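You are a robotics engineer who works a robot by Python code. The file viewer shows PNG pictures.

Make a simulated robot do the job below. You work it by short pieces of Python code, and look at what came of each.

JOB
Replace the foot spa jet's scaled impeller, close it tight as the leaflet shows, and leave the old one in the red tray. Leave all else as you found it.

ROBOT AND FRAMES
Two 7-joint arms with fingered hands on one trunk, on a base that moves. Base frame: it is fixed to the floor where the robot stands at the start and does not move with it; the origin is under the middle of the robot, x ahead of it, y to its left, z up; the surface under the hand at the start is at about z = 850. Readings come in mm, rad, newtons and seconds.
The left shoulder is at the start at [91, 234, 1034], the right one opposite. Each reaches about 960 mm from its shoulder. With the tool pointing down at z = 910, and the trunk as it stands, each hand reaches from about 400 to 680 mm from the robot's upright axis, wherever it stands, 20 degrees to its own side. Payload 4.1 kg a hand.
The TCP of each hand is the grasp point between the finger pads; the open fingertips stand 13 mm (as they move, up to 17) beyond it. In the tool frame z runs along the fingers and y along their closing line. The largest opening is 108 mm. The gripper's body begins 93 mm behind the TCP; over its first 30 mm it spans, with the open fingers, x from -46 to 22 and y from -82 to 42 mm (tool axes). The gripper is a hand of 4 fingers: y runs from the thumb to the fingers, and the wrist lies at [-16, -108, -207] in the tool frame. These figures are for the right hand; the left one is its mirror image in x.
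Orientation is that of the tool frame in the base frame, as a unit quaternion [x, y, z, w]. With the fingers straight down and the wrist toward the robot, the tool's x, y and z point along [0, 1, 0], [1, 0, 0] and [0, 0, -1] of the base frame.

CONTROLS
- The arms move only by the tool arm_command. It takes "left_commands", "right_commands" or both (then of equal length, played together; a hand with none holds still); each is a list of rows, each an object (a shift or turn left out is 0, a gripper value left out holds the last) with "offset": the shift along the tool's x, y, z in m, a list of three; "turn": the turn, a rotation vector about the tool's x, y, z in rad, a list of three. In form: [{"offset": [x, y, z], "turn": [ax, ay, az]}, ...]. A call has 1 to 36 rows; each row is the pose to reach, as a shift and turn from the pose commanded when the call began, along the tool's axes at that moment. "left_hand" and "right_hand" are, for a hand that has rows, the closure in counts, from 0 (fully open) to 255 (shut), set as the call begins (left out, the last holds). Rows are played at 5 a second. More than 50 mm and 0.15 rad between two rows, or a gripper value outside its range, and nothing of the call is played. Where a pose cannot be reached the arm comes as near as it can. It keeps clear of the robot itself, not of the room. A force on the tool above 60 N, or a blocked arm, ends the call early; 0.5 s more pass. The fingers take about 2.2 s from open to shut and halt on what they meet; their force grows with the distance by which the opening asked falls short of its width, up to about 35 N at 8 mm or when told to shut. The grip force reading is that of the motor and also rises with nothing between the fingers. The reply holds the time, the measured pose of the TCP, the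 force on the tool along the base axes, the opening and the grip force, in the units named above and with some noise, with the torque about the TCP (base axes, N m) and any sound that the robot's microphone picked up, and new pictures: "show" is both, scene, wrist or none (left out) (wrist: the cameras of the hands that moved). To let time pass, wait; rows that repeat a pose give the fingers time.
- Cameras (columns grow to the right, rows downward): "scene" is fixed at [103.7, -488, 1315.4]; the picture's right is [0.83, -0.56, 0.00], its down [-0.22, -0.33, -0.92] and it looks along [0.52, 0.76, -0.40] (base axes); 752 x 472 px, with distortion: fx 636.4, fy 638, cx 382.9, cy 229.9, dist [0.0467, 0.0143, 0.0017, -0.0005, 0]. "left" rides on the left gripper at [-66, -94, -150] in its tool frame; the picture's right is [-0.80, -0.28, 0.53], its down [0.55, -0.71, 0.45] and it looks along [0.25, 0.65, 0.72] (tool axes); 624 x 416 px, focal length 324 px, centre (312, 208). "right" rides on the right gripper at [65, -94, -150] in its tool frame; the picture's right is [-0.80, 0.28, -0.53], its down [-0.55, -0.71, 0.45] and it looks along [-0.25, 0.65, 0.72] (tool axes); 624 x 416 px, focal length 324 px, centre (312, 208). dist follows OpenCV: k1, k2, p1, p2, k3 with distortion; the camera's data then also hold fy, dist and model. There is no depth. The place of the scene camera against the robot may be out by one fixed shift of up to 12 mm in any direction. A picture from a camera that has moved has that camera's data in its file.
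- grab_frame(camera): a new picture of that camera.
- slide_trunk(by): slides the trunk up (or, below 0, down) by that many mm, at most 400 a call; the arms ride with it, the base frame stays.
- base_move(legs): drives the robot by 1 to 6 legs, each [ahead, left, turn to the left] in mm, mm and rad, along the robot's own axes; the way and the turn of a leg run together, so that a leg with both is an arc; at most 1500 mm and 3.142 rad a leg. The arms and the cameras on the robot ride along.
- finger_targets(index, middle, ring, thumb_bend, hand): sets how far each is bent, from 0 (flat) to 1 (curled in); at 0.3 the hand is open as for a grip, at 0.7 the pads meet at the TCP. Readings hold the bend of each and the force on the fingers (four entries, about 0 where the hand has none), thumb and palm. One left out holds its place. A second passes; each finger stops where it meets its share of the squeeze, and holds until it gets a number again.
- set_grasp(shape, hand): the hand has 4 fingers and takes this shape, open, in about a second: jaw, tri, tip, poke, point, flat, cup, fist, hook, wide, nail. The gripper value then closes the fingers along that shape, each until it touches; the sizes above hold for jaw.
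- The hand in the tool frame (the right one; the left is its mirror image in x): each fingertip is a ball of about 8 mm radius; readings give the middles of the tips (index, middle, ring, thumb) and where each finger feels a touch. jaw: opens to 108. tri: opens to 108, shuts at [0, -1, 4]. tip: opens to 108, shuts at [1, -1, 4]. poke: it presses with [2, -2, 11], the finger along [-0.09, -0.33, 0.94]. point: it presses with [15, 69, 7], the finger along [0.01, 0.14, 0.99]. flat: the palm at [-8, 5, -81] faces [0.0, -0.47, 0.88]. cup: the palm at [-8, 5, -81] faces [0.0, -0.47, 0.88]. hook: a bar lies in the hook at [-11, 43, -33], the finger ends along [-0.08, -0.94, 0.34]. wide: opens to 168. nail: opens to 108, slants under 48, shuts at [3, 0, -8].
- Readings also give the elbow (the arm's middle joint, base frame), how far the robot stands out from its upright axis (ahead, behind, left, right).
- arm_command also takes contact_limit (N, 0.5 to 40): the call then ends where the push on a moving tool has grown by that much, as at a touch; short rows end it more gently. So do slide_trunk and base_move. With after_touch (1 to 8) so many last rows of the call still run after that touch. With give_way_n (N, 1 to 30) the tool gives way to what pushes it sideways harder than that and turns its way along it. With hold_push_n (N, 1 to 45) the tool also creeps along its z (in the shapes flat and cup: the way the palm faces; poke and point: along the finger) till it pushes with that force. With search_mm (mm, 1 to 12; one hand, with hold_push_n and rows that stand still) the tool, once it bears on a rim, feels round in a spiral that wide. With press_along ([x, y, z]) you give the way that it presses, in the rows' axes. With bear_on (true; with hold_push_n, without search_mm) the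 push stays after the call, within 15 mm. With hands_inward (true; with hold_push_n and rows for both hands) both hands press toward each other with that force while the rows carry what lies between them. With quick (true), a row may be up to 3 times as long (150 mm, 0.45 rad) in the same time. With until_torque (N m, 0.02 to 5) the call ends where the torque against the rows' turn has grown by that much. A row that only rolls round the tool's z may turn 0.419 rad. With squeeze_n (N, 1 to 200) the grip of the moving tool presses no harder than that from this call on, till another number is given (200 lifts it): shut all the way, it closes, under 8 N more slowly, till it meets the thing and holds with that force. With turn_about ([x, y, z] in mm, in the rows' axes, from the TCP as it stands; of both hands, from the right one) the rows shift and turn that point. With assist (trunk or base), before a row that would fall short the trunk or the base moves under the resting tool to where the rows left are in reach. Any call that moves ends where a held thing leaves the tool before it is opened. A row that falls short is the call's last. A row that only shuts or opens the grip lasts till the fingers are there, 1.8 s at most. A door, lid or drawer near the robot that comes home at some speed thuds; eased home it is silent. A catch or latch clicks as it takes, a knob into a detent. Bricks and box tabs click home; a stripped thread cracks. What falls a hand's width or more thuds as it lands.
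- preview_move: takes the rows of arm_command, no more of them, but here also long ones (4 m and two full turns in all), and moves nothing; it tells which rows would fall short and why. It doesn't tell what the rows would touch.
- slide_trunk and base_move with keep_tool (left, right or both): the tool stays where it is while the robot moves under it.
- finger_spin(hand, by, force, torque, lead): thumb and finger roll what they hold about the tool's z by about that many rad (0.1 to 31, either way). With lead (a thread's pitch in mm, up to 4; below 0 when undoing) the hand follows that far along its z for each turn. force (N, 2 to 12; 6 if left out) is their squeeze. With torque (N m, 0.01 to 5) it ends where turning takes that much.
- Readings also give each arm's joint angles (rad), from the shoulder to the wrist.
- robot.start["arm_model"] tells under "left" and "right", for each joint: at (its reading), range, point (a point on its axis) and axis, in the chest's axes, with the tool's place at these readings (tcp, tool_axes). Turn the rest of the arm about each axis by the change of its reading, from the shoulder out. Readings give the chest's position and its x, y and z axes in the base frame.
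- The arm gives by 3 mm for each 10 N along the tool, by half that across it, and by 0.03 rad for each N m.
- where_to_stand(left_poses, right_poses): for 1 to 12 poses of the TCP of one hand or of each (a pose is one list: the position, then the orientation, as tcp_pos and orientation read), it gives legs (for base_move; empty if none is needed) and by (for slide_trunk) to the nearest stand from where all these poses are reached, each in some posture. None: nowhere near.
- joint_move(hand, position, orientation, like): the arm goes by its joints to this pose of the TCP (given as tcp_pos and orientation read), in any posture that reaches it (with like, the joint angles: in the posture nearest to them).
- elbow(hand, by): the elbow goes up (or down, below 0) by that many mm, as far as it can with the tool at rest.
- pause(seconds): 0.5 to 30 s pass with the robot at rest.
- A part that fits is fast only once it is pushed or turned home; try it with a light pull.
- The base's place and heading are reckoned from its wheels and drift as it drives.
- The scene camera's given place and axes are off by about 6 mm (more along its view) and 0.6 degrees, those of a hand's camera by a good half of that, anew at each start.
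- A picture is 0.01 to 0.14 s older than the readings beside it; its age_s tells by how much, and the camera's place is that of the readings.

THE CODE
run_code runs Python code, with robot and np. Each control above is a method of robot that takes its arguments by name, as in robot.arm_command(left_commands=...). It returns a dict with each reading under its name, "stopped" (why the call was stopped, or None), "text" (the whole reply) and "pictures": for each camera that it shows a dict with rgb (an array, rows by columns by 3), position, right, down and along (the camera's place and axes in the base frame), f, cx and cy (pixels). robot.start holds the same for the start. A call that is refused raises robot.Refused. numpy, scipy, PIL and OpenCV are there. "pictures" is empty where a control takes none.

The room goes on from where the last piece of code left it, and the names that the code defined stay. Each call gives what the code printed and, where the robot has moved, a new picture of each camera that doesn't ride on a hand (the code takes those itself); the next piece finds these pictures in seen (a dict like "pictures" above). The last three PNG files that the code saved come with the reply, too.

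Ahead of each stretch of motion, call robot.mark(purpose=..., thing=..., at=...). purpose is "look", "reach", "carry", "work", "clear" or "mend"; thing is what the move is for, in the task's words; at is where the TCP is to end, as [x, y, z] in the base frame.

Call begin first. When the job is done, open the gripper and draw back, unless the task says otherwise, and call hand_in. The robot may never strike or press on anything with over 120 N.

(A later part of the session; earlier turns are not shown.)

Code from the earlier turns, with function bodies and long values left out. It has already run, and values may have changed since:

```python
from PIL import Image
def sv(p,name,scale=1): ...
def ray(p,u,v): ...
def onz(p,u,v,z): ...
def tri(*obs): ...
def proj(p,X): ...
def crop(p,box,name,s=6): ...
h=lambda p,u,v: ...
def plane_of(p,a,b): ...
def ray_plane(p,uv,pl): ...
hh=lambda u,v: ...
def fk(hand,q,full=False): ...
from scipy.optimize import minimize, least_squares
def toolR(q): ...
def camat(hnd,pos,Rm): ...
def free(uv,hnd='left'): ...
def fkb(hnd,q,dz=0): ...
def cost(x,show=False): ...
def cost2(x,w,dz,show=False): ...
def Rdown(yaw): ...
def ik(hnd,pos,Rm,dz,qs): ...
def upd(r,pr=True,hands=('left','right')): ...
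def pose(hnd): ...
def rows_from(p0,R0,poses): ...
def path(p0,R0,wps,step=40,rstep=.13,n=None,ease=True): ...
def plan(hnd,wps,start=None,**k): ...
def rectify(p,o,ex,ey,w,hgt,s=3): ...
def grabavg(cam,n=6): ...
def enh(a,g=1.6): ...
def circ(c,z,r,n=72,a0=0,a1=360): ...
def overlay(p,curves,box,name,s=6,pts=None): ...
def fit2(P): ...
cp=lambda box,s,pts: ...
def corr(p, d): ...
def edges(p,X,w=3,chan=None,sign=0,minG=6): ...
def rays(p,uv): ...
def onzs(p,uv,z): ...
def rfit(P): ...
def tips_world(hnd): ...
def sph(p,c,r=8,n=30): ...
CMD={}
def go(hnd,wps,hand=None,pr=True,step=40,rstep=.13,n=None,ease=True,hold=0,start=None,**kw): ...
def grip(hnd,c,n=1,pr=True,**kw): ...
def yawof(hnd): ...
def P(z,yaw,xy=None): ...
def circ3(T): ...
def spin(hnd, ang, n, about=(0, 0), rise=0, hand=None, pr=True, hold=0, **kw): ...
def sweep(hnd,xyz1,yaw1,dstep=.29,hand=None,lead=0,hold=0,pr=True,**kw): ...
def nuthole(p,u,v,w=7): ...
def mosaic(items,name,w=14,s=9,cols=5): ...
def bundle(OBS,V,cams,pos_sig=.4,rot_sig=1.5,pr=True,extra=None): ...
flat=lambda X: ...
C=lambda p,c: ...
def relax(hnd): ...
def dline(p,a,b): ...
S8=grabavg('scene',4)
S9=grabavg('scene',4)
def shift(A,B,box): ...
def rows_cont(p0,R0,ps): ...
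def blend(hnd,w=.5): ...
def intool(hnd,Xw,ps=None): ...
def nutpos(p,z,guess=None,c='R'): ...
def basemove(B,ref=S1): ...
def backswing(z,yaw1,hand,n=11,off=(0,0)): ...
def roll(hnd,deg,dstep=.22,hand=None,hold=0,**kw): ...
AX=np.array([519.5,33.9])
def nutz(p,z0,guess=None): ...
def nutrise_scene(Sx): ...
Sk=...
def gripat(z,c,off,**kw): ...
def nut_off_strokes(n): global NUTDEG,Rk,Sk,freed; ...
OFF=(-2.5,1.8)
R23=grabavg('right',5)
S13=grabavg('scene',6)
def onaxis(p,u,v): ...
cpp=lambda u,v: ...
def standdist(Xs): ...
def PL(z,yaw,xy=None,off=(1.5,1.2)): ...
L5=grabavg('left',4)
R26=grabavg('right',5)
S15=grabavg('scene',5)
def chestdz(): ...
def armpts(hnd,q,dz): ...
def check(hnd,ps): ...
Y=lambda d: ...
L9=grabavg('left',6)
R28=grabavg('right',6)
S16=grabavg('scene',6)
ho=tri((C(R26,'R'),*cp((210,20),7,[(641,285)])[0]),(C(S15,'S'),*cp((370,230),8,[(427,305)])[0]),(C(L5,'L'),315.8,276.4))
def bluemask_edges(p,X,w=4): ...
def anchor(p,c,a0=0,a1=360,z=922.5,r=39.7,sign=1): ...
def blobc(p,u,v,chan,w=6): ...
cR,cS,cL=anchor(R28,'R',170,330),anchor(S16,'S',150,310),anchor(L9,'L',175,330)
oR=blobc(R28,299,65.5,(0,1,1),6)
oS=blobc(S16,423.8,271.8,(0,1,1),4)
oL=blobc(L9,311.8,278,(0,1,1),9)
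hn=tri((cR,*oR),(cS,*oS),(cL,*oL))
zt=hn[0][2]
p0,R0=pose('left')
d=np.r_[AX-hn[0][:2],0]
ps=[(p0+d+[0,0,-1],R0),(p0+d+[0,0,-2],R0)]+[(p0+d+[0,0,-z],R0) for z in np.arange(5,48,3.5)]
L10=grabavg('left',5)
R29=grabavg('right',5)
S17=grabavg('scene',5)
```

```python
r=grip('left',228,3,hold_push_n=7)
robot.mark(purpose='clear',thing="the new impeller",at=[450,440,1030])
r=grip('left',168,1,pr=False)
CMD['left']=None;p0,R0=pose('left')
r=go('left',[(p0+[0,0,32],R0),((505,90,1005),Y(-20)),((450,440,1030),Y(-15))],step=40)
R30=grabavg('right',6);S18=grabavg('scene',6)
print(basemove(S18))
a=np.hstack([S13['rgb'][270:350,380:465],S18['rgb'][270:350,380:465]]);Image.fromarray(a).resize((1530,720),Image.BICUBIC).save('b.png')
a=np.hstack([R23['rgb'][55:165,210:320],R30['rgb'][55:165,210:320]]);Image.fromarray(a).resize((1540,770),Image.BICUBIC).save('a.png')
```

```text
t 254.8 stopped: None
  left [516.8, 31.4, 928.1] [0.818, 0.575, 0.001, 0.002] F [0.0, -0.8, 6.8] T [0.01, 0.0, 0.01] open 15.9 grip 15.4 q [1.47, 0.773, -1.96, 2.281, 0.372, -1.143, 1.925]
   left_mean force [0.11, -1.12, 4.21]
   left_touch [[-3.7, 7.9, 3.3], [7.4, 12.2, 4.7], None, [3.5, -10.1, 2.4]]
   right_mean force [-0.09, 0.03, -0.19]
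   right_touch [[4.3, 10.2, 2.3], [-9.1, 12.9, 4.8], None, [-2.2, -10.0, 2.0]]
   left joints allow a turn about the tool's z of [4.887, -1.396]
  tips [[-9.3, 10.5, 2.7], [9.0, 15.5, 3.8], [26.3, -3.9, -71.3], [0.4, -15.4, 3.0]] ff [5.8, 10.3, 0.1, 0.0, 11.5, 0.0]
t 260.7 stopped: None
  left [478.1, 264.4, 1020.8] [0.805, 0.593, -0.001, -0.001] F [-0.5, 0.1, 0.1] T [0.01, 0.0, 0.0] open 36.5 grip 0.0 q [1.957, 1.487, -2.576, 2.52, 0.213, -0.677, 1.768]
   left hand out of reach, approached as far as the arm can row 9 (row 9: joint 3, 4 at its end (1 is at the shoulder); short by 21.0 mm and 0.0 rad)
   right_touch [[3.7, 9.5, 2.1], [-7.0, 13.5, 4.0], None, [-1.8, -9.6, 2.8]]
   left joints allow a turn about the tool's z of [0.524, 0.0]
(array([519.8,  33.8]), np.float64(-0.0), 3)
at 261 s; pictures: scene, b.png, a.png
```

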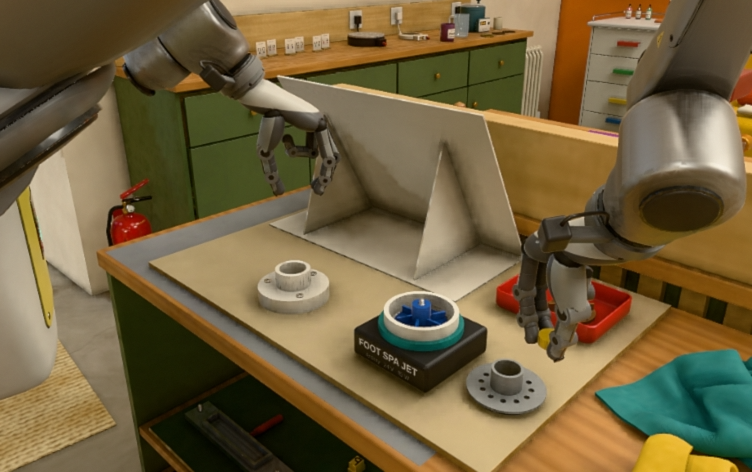

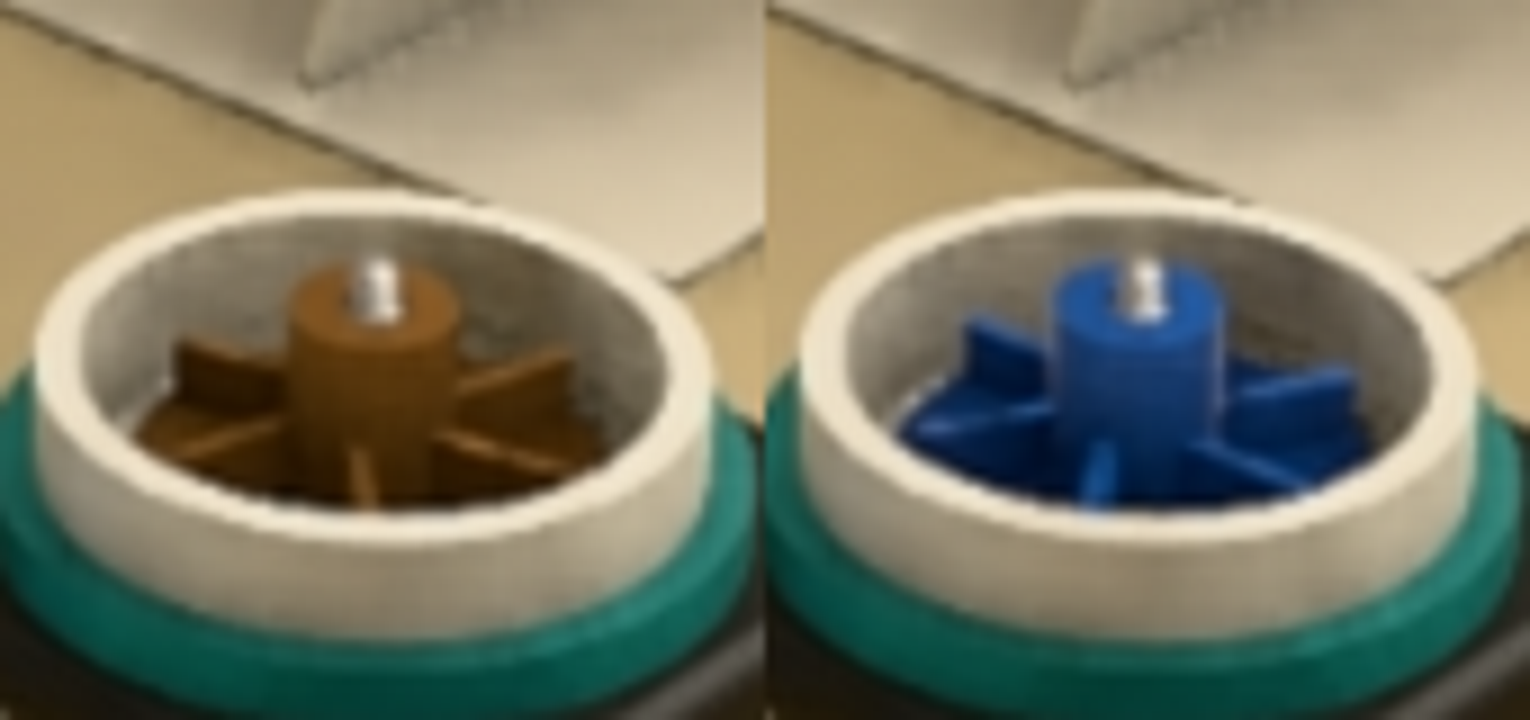

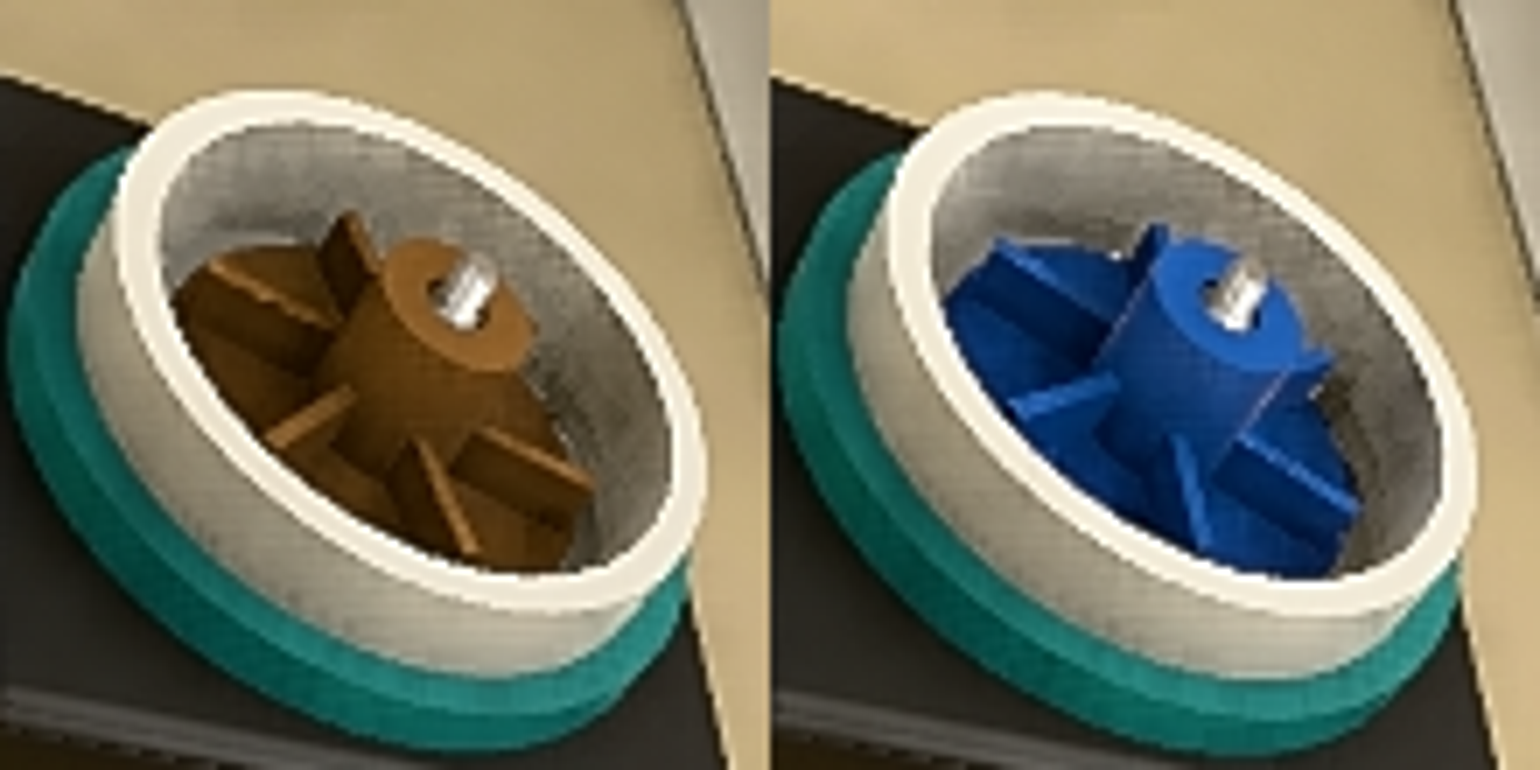

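```python
CMD['left']=None;CMD['right']=None
print(robot.grab_frame(camera='right')['text'][:100])
Rc=C(R30,'R');uv=nuthole(R30,322,263);uv=nuthole(R30,*uv);p0,R0=pose('right')
Xn=onz(Rc,*uv,p0[2]+3.5);NT=R0.T@(Xn-p0);print(uv,NT)
robot.mark(purpose='carry',thing="the yellow nut",at=[516,33,951])
def PR(z,yaw,off): 
    Rm=Y(yaw);return (np.r_[AX,z]-Rm@np.r_[off[0],off[1],0],Rm)
tg=PR(951.5,95,NT)
r=go('right',[((522,-40,978),Y(86)),(tg[0]+[0,-3,14],Y(94)),tg],step=25);blend('right',.5)
print(r['right_fingertips'],r['right_finger forces'])
R31=grabavg('right',6);S19=grabavg('scene',6);L11=grabavg('left',6)
crop(R31,(250,210,380,350),'a.png',7);crop(S19,(385,255,465,335),'b.png',11)
u,v=proj(C(L11,'L'),np.r_[AX,940])[0].astype(int);crop(L11,(u-55,max(0,v-55),u+55,v+55),'c.png',8);print(u,v)
```

```text
taken
(np.float64(321.9703654253621), np.float64(264.2544626012249)) [-5.6  2.1 -3.5]
t 263.0 stopped: None
  right [513.2, 30.8, 950.0] [-0.042, 0.999, 0.0, -0.003] F [-0.8, 0.0, -0.3] T [0.0, 0.0, -0.01] open 18.2 grip 10.3 q [2.061, 0.407, -2.325, 1.719, -2.573, -0.319, -1.904]
   right_touch [[5.2, 9.6, 4.1], [-6.8, 13.1, 4.6], None, [-1.6, -9.4, 2.6]]
   right joints allow a turn about the tool's z of [6.283, -1.396]
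[[8.4, 13.7, 3.8], [-9.2, 17.7, 3.6], [-26.9, -3.9, -71.1], [-0.4, -14.9, 3.1]] [2.0, 7.3, 0.0, 0.1, 7.3, 0.1]
540 63
at 263 s; pictures: scene, a.png, b.png, c.png
```

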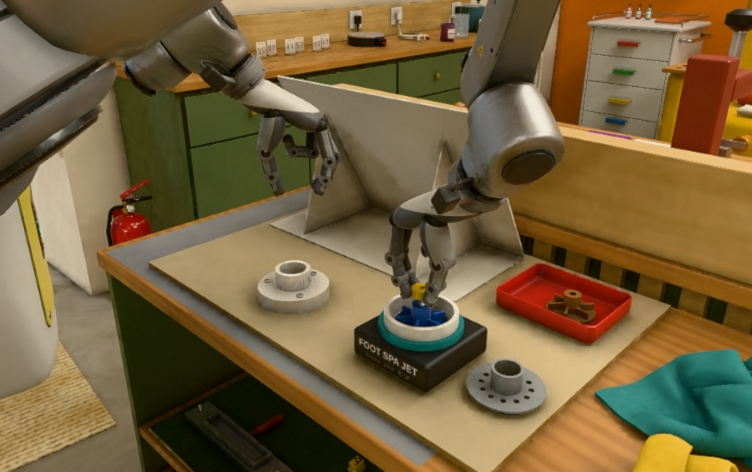

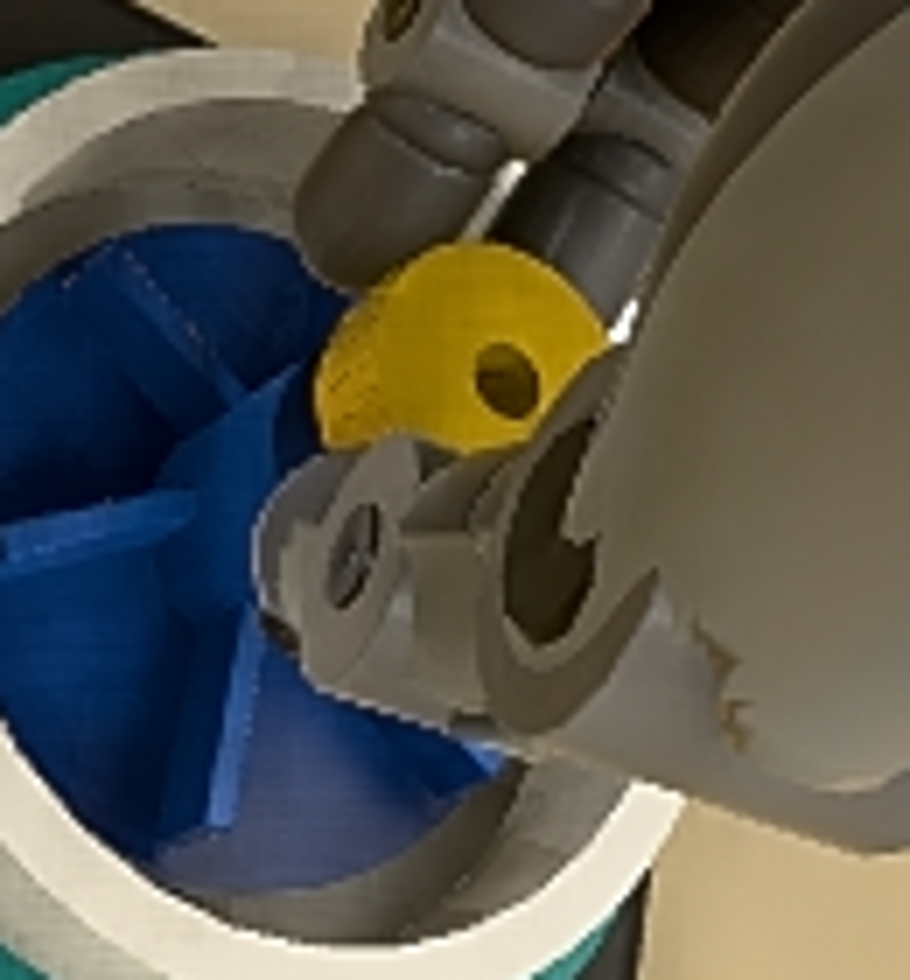

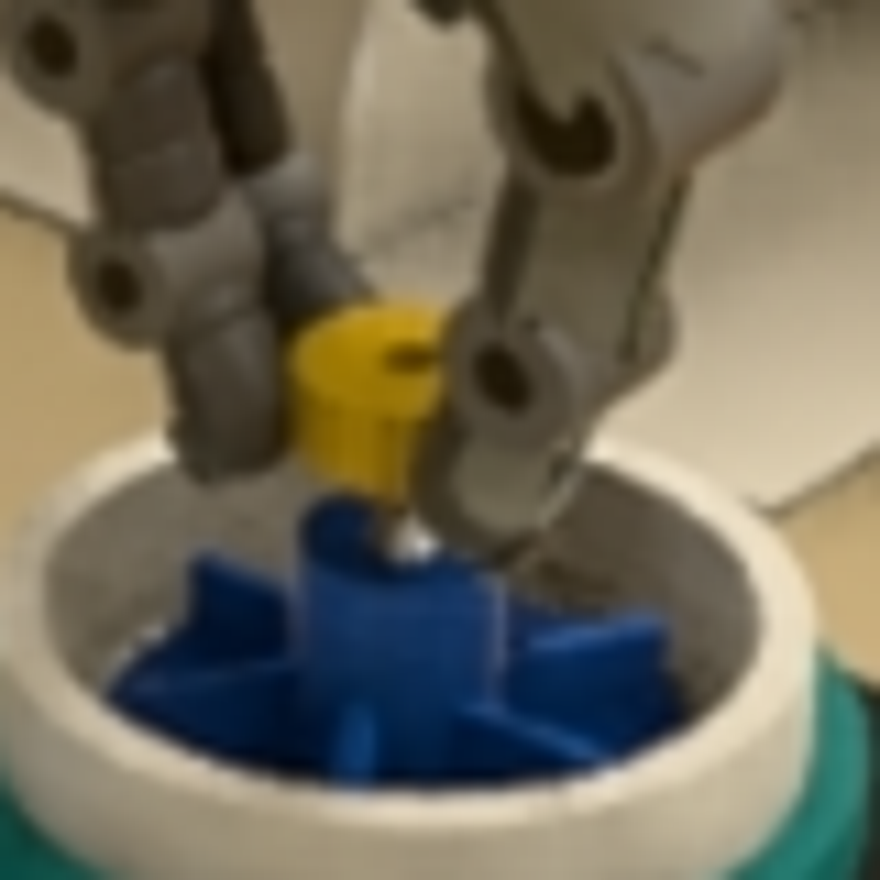

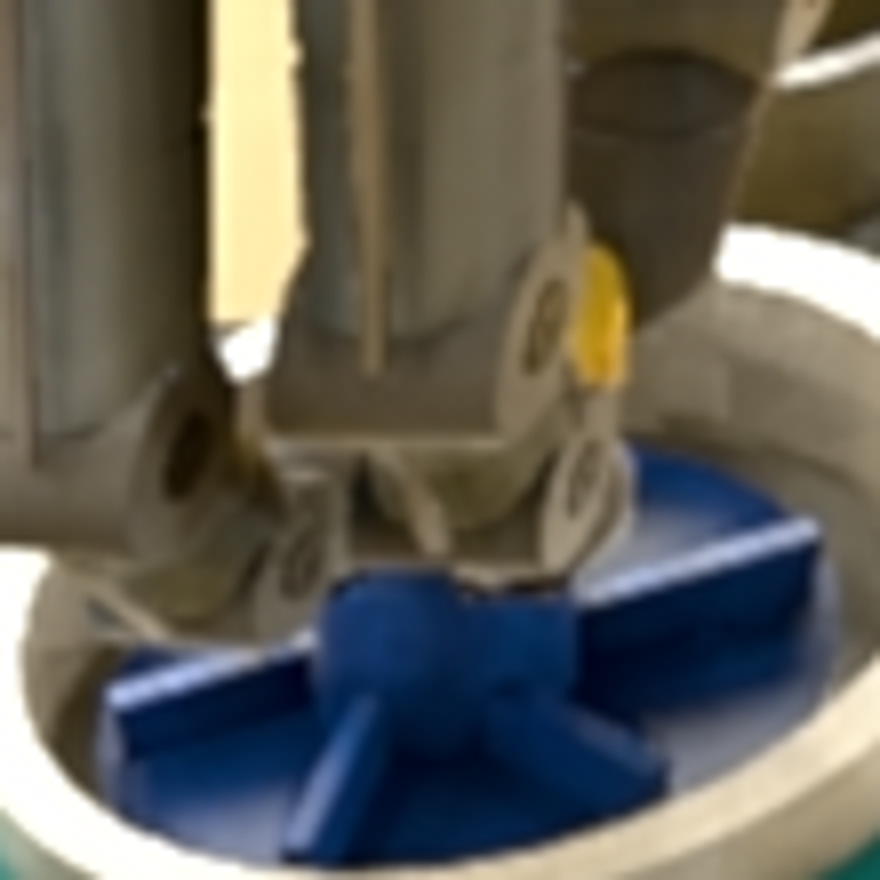

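```python
cR,cS=anchor(R31,'R',150,300),anchor(S19,'S',150,310)
oR=nuthole(R31,322,264);oR=nuthole(R31,*oR);oS=cp((385,255),11,[(410,357)])[0]
hn=tri((cR,*oR),(cS,*oS));print(hn,intool('right',hn[0]),cR['position']-C(R31,'R')['position'])
zt=hn[0][2]
overlay(cR,[circ(hn[0],zt,12.5),circ(hn[0],zt-11,12.5),circ(AX,931,11.5),circ(AX,922.5,39.7)],(270,220,360,310),'a.png',10)
overlay(cS,[circ(hn[0],zt,12.5,36),circ(hn[0],zt-11,12.5,36),circ(AX,931,11.5,36),circ(AX,938,3,10)],(400,270,445,315),'b.png',18)
```

```text
(array([519.1,  33.2, 953.2]), [0.2, 0.2]) [-6.1  1.9 -3.3] [-0.8 -1.3  0. ]
at 263 s; pictures: a.png, b.png
```

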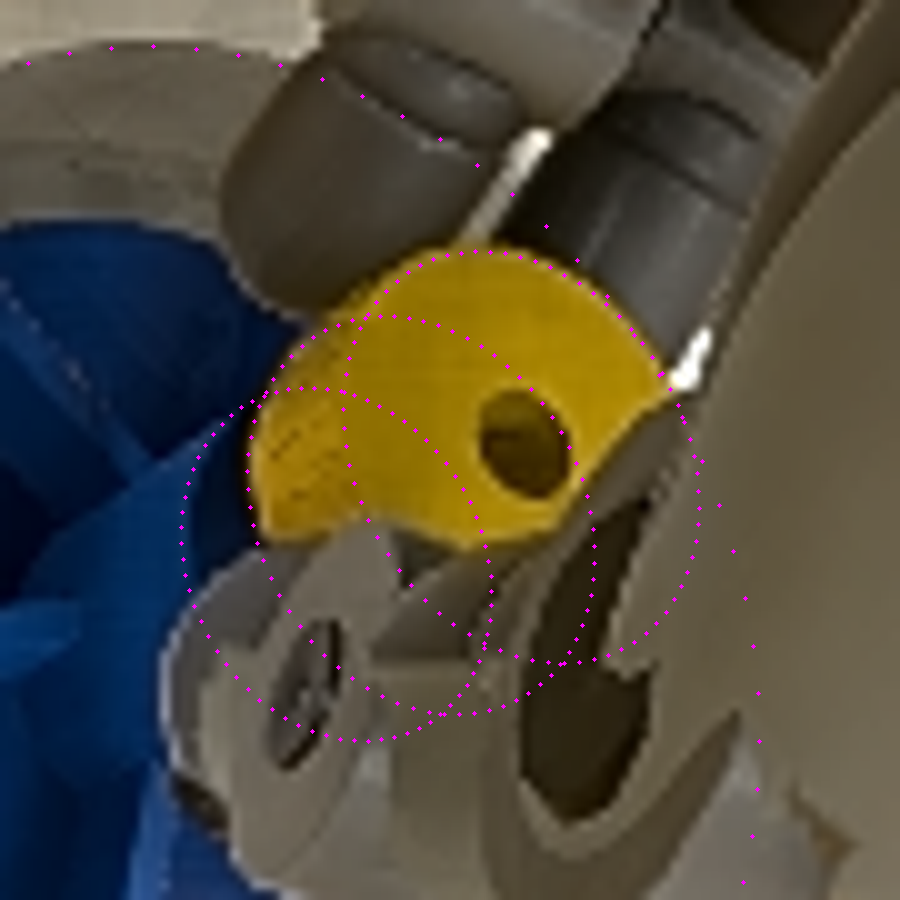

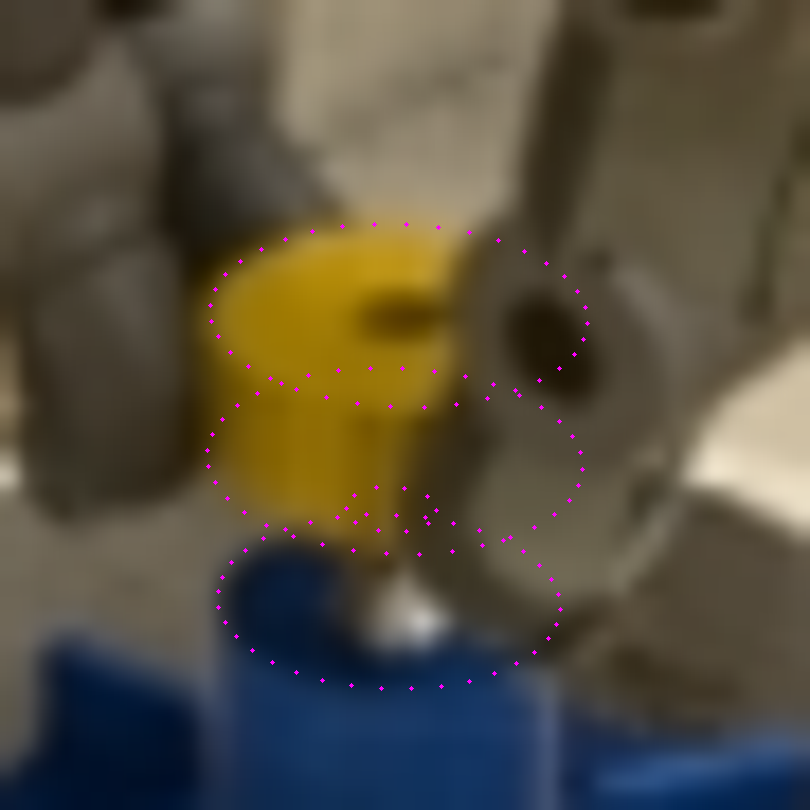

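```python
robot.mark(purpose='work',thing="the yellow nut",at=[513.6,31.5,945])
p0,R0=pose('right');d=np.r_[AX-hn[0][:2],0]
ps=[(p0+d+[0,0,-z],R0) for z in np.arange(.5,9,1.2)]
r=upd(robot.arm_command(right_commands=rows_from(p0,R0,ps),contact_limit=2),True,['right']);CMD['right']=None
def nutloc():
    Rk=grabavg('right',5);Sk=grabavg('scene',5)
    cR,cS=anchor(Rk,'R',150,300),anchor(Sk,'S',150,310)
    oR=nuthole(Rk,*guessR);oR=nuthole(Rk,*oR);Xr=onz(cR,*oR,pose('right')[0][2]+3.3);oS=nuthole(Sk,*proj(cS,Xr)[0],w=2)
    print('nut via R',Xr,oR,'tri',tri((cR,*oR),(cS,*oS)));return Rk,Sk
guessR=(322,264);R32,S20=nutloc()
crop(R32,(250,210,380,350),'a.png',7);crop(S20,(385,255,465,335),'b.png',11)
```

```text
t 265.0 stopped: stopped in row 8 (right hand): the force on the tool changed by as much as was asked; the commanded pose now lies on the row's line, as far along as the tool got
  right [514.3, 32.0, 945.8] [-0.045, 0.999, 0.001, -0.002] F [-0.5, 0.1, -0.1] T [0.04, -0.02, 0.0] open 19.0 grip 11.3 q [2.047, 0.403, -2.325, 1.709, -2.581, -0.325, -1.911]
   right_touch [[3.4, 10.1, 4.2], [-7.1, 13.2, 4.2], None, [-0.9, -8.9, 1.8]]
   right joints allow a turn about the tool's z of [6.283, -1.396]
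   stopped in row 8 (right hand) the force on the tool changed by as much as was asked; the commanded pose now lies on the row's line, as far along as the tool got
nut via R [519.6  33.4 949.1] (np.float64(322.67158806662195), np.float64(264.04868525410285)) tri (array([520.3,  34.2, 947.8]), [0.2, 0.2])
at 265 s; pictures: scene, a.png, b.png
```

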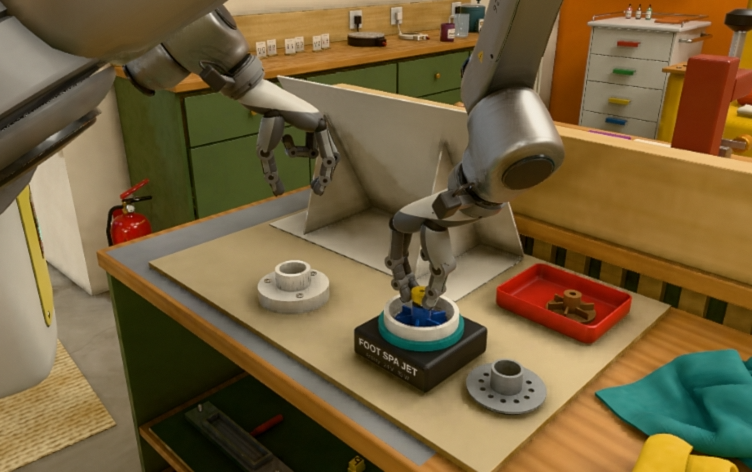

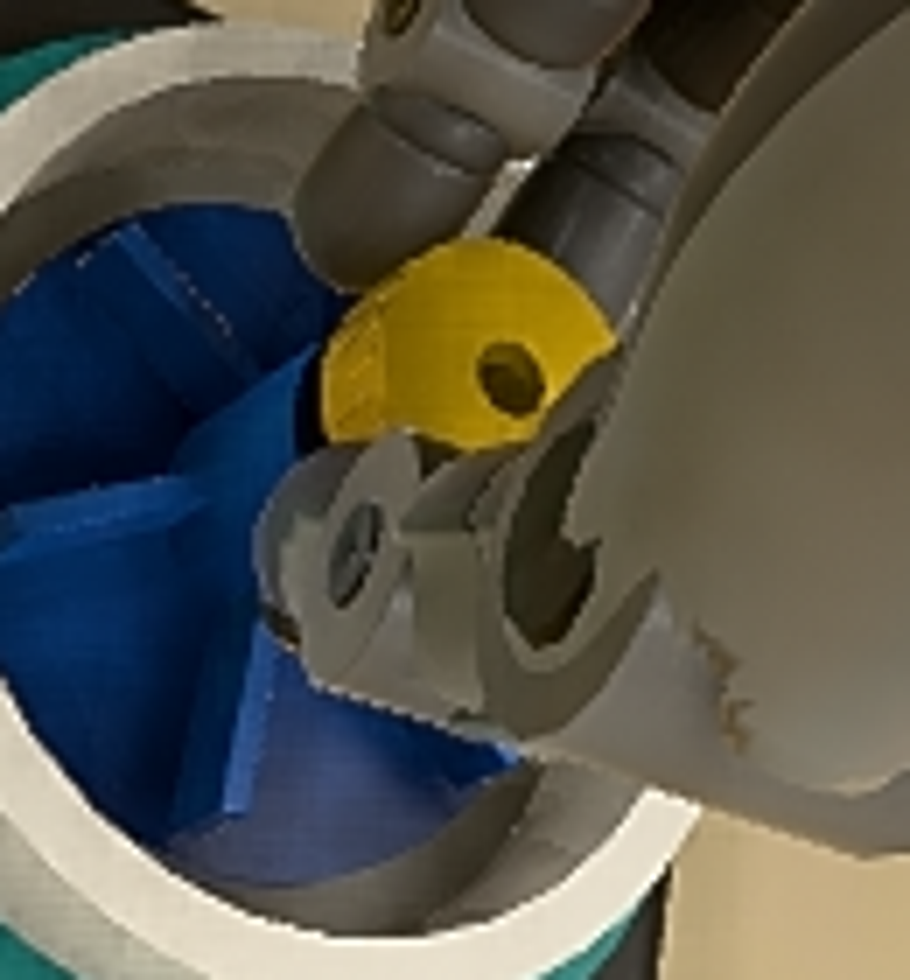

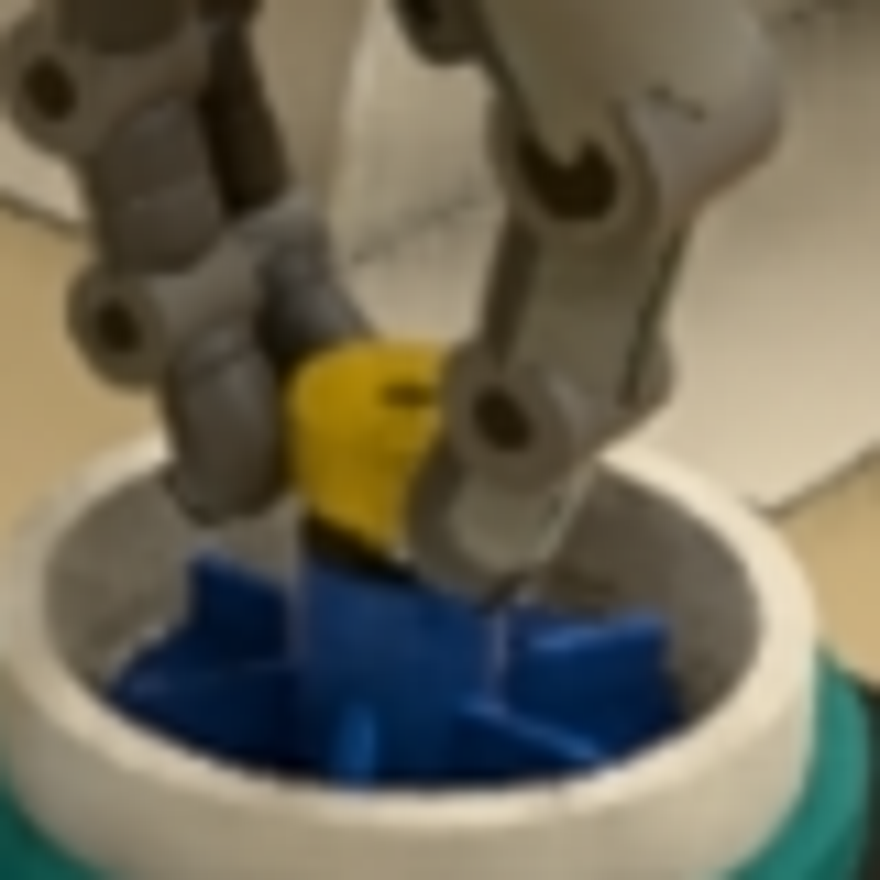

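```python
CMD['left']=None
wpsL=[((492,350,985),Y(-15)),((485,460,975),Y(-12))]
pv=robot.preview_move(left_commands=plan('left',wpsL))['text'];print(pv[:300])
assert pv.startswith('every row')
robot.mark(purpose='clear',thing="the new impeller",at=[485,460,975])
r=go('left',wpsL)
robot.mark(purpose='work',thing="the yellow nut",at=[525,36,945])
CMD['right']=None
r=spin('right',np.radians(-180),22,about=(-6,2),give_way_n=1.5,hold_push_n=2.5,until_torque=0.15)
print(r['right_finger forces'])
R33,S21=nutloc();print(basemove(S21))
crop(R33,(250,210,380,350),'a.png',7);crop(S21,(385,255,465,335),'b.png',11)
```

```text
every row is in reach
left fingertips at the last pose, as now bent (base frame): [[508.0, 445.0, 971.0], [512.0, 464.0, 972.0], [482.0, 488.0, 1036.0], [458.0, 468.0, 973.0]]
t 266.7 stopped: None
  left [483.8, 460.8, 976.0] [0.78, 0.626, -0.001, -0.001] F [-0.1, 0.3, 0.1] T [-0.01, -0.02, -0.01] open 36.5 grip 0.0 q [1.48, 1.864, -2.194, 2.246, 0.49, -0.347, 1.187]
   right_touch [[3.6, 9.3, 3.7], [-6.8, 12.7, 4.3], None, [-1.9, -9.6, 1.9]]
   left joints allow a turn about the tool's z of [0.0, -2.094]
t 271.6 stopped: None
  right [523.7, 36.2, 943.7] [0.999, 0.047, -0.001, 0.002] F [-2.0, -0.5, 2.1] T [-0.04, 0.05, 0.02] open 17.2 grip 14.9 q [1.604, 0.209, -1.644, 1.307, -1.637, 1.834, -0.269]
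   right_touch [[4.3, 8.9, 2.8], [-8.0, 13.0, 4.1], None, [-0.7, -8.7, 2.7]]
   right joints allow a turn about the tool's z of [3.491, -4.538]
  yaw -84.6 tips [[11.1, 12.5, 2.7], [-9.2, 17.7, 3.6], [-26.9, -3.9, -71.1], [0.4, -14.9, 2.6]]
[2.4, 10.8, 0.1, 0.0, 11.2, 0.0]
nut via R [519.6  33.4 947. ] (np.float64(323.6634724857685), np.float64(263.56423149905123)) tri (array([519.8,  33.8, 947.4]), [0.0, 0.0])
(array([519.8,  33.9]), np.float64(0.0), 3)
at 272 s; pictures: scene, a.png, b.png
```

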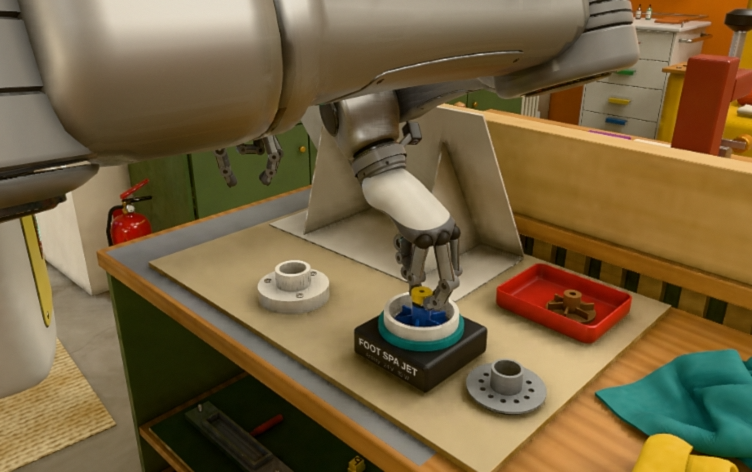

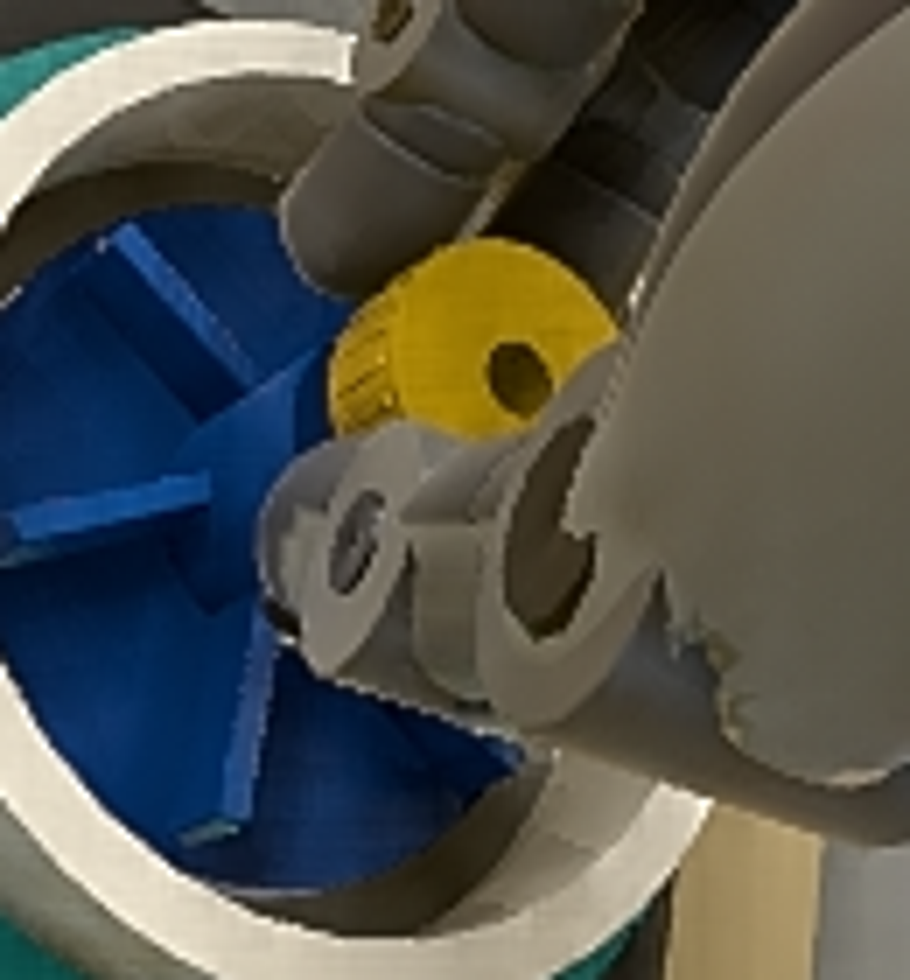

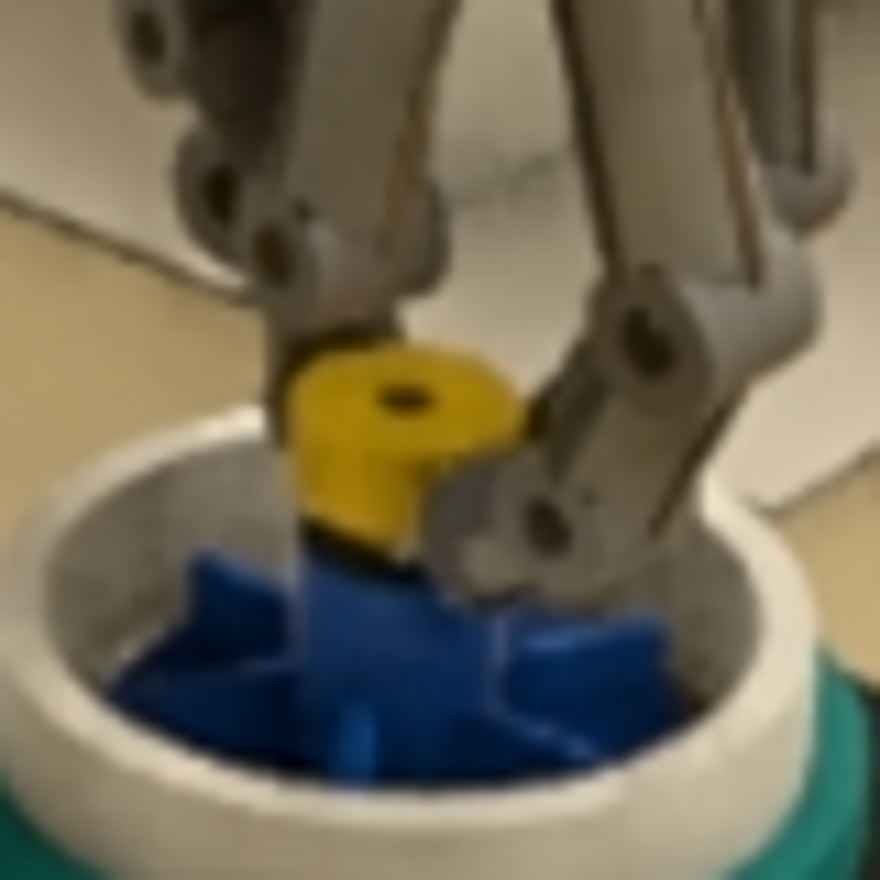

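```python
print('tight ref',nutrise_scene(S8),nutrise_scene(S9),'now',nutrise_scene(S21))
ON=180;tight=False
def nut_on_strokes(n,tq=.15,sq=15,c=222):
    global ON,tight,Sk
    for k in range(n):
        zn=max(944.7,948.7-ON/360)
        relax('right')
        r=backswing(zn-2,95,150,off=OFF)
        Sk=grabavg('scene',4);print('NUT',nutrise_scene(Sk),'after',ON)
        r=gripat(zn-2,c,OFF,squeeze_n=sq);y0=yawof('right')
        r=spin('right',np.radians(-180),16,about=OFF,give_way_n=1.5,hold_push_n=2,until_torque=tq);ON+=y0-yawof('right')
        if r['stopped']: tight=True;break
    S12=grabavg('scene',4);print(basemove(S12),tight,ON,nutrise_scene(S12))
    a=np.hstack([Sk['rgb'][260:350,380:465],S12['rgb'][260:350,380:465]]);Image.fromarray(a).resize((1360,720),Image.BICUBIC).save('b.png')
nut_on_strokes(3)
```

```text
tight ref [518.8  34.5 944. ] [518.9  34.4 944.3] now [519.2  34.2 948.1]
t 276.4 stopped: None
  right [517.4, 34.5, 947.8] [-0.042, 0.999, -0.002, 0.002] F [0.7, 0.7, 0.0] T [0.02, 0.02, -0.01] open 43.9 grip 0.1 q [2.063, 0.387, -2.344, 1.695, -2.532, -0.337, -1.941]
   right joints allow a turn about the tool's z of [6.283, -1.396]
NUT [519.2  34.1 948. ] after 180
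  grip [517.0, 31.6, 945.2] F [-0.9, 1.8, -0.1] [0.6, 1.4, 0.0, 0.0, 0.4, 0.1] 15.3
t 281.0 stopped: None
  right [522.0, 34.8, 944.3] [0.999, 0.039, 0.002, -0.006] F [-0.4, 0.0, 0.6] T [-0.04, 0.01, 0.02] open 17.1 grip 13.8 q [1.58, 0.222, -1.611, 1.33, -1.662, 1.85, -0.244]
   right_touch [[7.3, 9.2, 3.9], [-8.9, 12.7, 4.2], None, [-1.0, -9.9, 4.1]]
   right joints allow a turn about the tool's z of [3.491, -4.538]
  yaw -85.5 tips [[10.1, 12.9, 3.8], [-9.7, 16.6, 3.6], [-26.9, -5.6, -70.3], [0.8, -16.1, 3.0]]
t 284.9 stopped: None
  right [517.3, 29.5, 943.9] [-0.049, 0.999, -0.001, -0.004] F [0.1, 0.8, 0.3] T [0.02, -0.01, 0.02] open 45.5 grip 0.2 q [2.073, 0.353, -2.402, 1.663, -2.426, -0.401, -2.032]
   right joints allow a turn about the tool's z of [6.283, -1.396]
NUT [519.2  34.2 947.5] after 360.3416581561031
  grip [517.3, 34.7, 946.7] F [1.1, -0.5, 1.5] [0.0, 0.3, 0.0, 0.0, 1.6, 0.0] 21.0
t 289.4 stopped: None
  right [521.8, 33.8, 944.1] [0.999, 0.043, 0.004, -0.006] F [-1.2, -3.7, 1.3] T [-0.03, 0.01, 0.06] open 19.7 grip 14.6 q [1.525, 0.223, -1.532, 1.337, -1.745, 1.916, -0.253]
   right_touch [[4.5, 8.8, 3.6], [-8.6, 10.6, 4.2], None, [-0.8, -11.6, 1.7]]
   right joints allow a turn about the tool's z of [3.491, -4.538]
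  yaw -85.1 tips [[7.8, 12.7, 3.8], [-10.6, 16.4, 3.7], [-27.1, -3.5, -70.4], [0.0, -17.3, 2.1]]
t 293.3 stopped: None
  right [517.6, 31.1, 945.5] [-0.043, 0.999, 0.0, 0.005] F [-0.4, -0.7, -0.9] T [-0.01, 0.03, 0.02] open 45.5 grip 0.0 q [2.068, 0.375, -2.377, 1.684, -2.454, -0.361, -2.018]
   right joints allow a turn about the tool's z of [6.283, -1.396]
NUT [519.2  34.1 946.9] after 540.6831058397097
  grip [518.1, 33.0, 943.7] F [-0.9, 3.2, 0.4] [4.3, 7.6, 0.1, 0.0, 8.1, 0.1] 17.2
t 299.4 stopped: None
  right [520.3, 33.3, 943.6] [0.999, 0.038, 0.001, -0.001] F [-2.3, 1.7, 2.7] T [-0.02, 0.04, 0.02] open 17.1 grip 13.7 q [1.524, 0.22, -1.538, 1.326, -1.735, 1.922, -0.253]
   right_touch [[6.0, 9.6, 3.6], [-7.3, 10.8, 4.1], None, [-0.5, -10.2, 3.6]]
   right joints allow a turn about the tool's z of [3.491, -4.538]
  yaw -85.6 tips [[9.2, 13.7, 4.1], [-9.2, 16.5, 4.2], [-27.1, -4.8, -70.7], [0.0, -16.3, 2.9]]
(array([519.9,  33.9]), np.float64(-0.0), 3) False 720.9123610136405 [519.2  34.1 946.6]
at 299 s; pictures: scene, b.png
```

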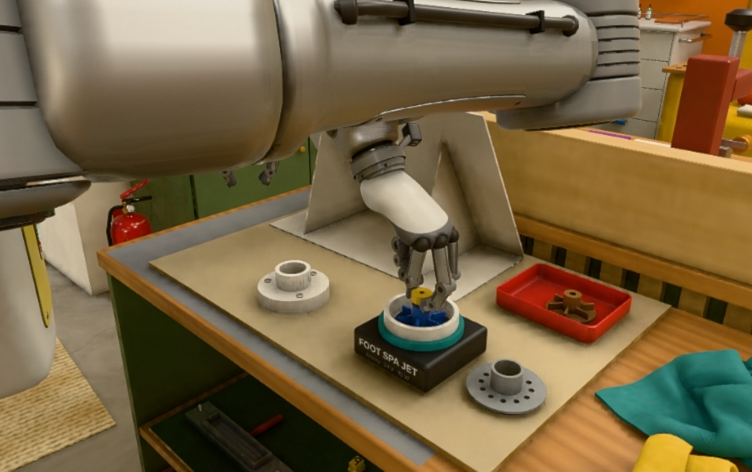

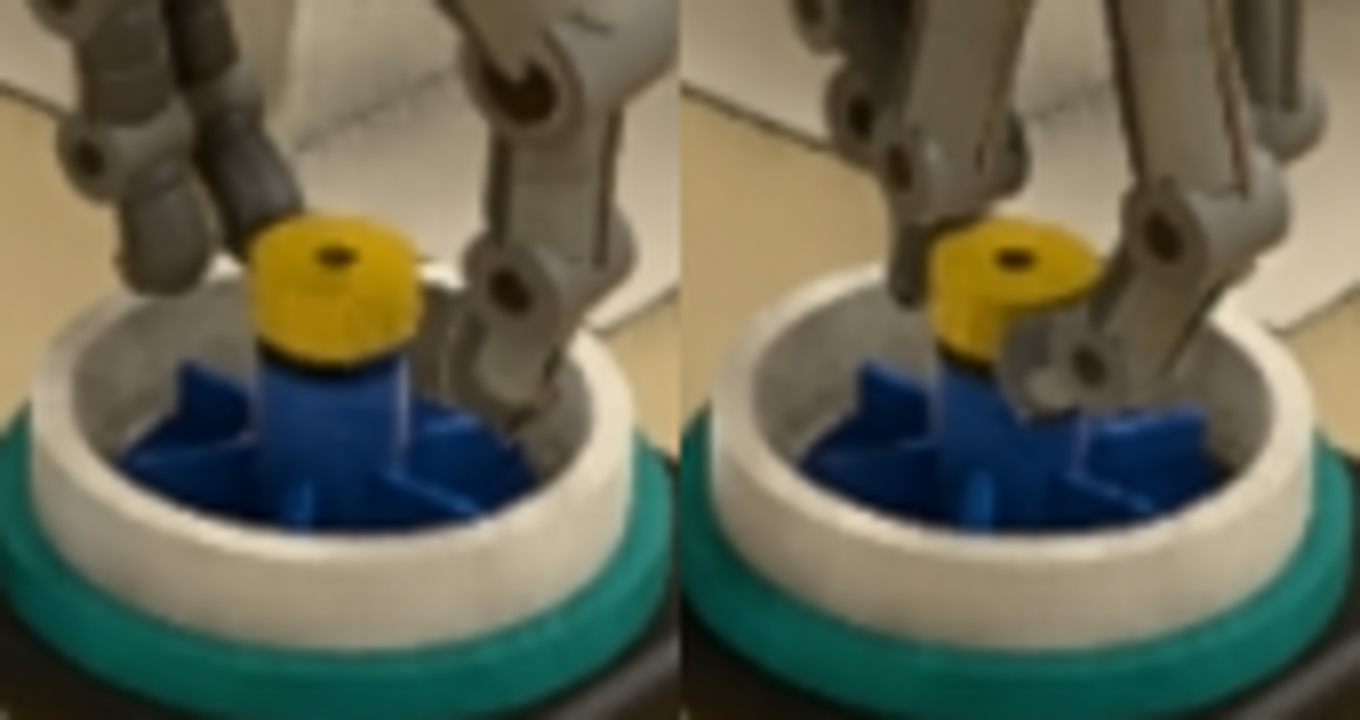

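```python
nut_on_strokes(4)
```

```text
t 304.9 stopped: None
  right [515.8, 35.0, 943.3] [-0.047, 0.999, 0.0, 0.0] F [0.1, -0.6, -0.2] T [0.03, 0.0, -0.02] open 43.7 grip 0.0 q [2.072, 0.361, -2.379, 1.672, -2.449, -0.375, -2.012]
   right joints allow a turn about the tool's z of [6.283, -1.396]
NUT [519.2  34.2 946.5] after 720.9123610136405
  grip [519.1, 32.1, 945.2] F [1.1, 3.6, -0.1] [4.9, 6.4, 0.1, 0.1, 7.9, 0.1] 19.1
t 310.2 stopped: None
  right [519.4, 34.8, 943.1] [0.999, 0.045, -0.002, -0.004] F [-1.5, 2.2, 4.2] T [-0.01, -0.01, 0.0] open 17.3 grip 14.8 q [1.541, 0.227, -1.553, 1.337, -1.712, 1.902, -0.26]
   right_touch [[6.5, 10.1, 3.6], [-6.0, 11.8, 3.9], None, [-0.3, -11.3, 2.7]]
   right joints allow a turn about the tool's z of [3.491, -4.538]
  yaw -84.8 tips [[10.0, 13.9, 2.9], [-10.4, 15.5, 4.6], [-27.5, -4.2, -70.6], [-0.1, -17.0, 2.6]]
t 314.8 stopped: None
  right [519.3, 32.6, 943.3] [-0.044, 0.999, 0.001, 0.002] F [0.2, -0.4, 0.0] T [-0.01, 0.01, 0.0] open 46.3 grip 0.0 q [2.061, 0.377, -2.363, 1.679, -2.487, -0.356, -1.988]
   right joints allow a turn about the tool's z of [6.283, -1.396]
NUT [519.4  34.  945.9] after 901.0278934006516
  grip [516.7, 32.9, 945.4] F [0.0, 0.4, 0.9] [2.7, 4.9, 0.0, 0.0, 6.6, 0.0] 22.7
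t 320.0 stopped: None
  right [519.6, 34.9, 944.7] [0.999, 0.042, -0.001, 0.0] F [-2.3, 2.1, 2.4] T [0.01, 0.02, 0.05] open 19.5 grip 15.3 q [1.55, 0.218, -1.569, 1.325, -1.703, 1.897, -0.257]
   right_touch [[5.0, 11.5, 2.7], [-7.2, 12.0, 4.4], None, [0.3, -9.9, 1.5]]
   right joints allow a turn about the tool's z of [3.491, -4.538]
  yaw -85.2 tips [[9.0, 14.9, 3.1], [-10.6, 16.1, 3.9], [-27.0, -4.2, -70.4], [-0.2, -16.1, 1.3]]
t 324.7 stopped: None
  right [518.5, 34.4, 942.7] [-0.045, 0.999, 0.002, 0.003] F [-0.5, -0.1, 0.1] T [0.02, -0.01, -0.04] open 45.1 grip 0.1 q [2.049, 0.391, -2.337, 1.691, -2.543, -0.333, -1.946]
   right joints allow a turn about the tool's z of [6.283, -1.396]
NUT [519.4  34.  945.4] after 1081.2570996148133
  grip [518.0, 32.0, 943.7] F [0.3, 3.0, 0.3] [4.1, 5.9, 0.1, 0.0, 7.1, 0.0] 19.1
t 329.9 stopped: None
  right [521.1, 35.3, 941.3] [0.999, 0.044, -0.002, 0.003] F [-2.2, 0.8, 2.2] T [-0.02, 0.01, 0.01] open 19.0 grip 15.2 q [1.567, 0.213, -1.597, 1.318, -1.682, 1.878, -0.264]
   right_touch [[5.6, 9.6, 3.2], [-7.1, 12.2, 4.1], None, [-0.5, -11.6, 2.1]]
   right joints allow a turn about the tool's z of [3.491, -4.538]
  yaw -85.0 tips [[9.3, 12.6, 3.1], [-9.9, 16.2, 5.3], [-28.0, -3.8, -70.8], [-0.4, -16.6, 1.5]]
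t 334.6 stopped: None
  right [516.1, 34.4, 943.7] [-0.044, 0.999, 0.002, 0.003] F [0.4, -0.2, 0.6] T [0.0, 0.02, 0.01] open 44.9 grip 0.0 q [2.066, 0.374, -2.374, 1.681, -2.45, -0.363, -2.018]
   right joints allow a turn about the tool's z of [6.283, -1.396]
NUT [519.4  34.  945. ] after 1261.486364238504
  grip [518.1, 30.9, 943.9] F [1.4, 5.0, -0.1] [6.3, 7.5, 0.0, 0.1, 8.4, 0.1] 17.2
t 339.9 stopped: None
  right [519.5, 36.0, 943.4] [0.999, 0.046, 0.0, 0.001] F [-1.6, 0.9, 2.3] T [0.0, 0.0, 0.07] open 18.0 grip 14.9 q [1.534, 0.216, -1.55, 1.326, -1.728, 1.915, -0.264]
   right_touch [[6.2, 10.9, 4.5], [-7.1, 11.5, 3.1], None, [-0.7, -10.2, 2.0]]
   right joints allow a turn about the tool's z of [3.491, -4.538]
  yaw -84.7 tips [[10.8, 14.0, 4.3], [-10.5, 15.5, 2.8], [-27.0, -5.4, -71.6], [0.2, -16.2, 1.6]]
(array([520. ,  33.7]), np.float64(-0.0), 3) False 1441.2584384607921 [519.4  34.  944.6]
at 340 s; pictures: scene, b.png
```

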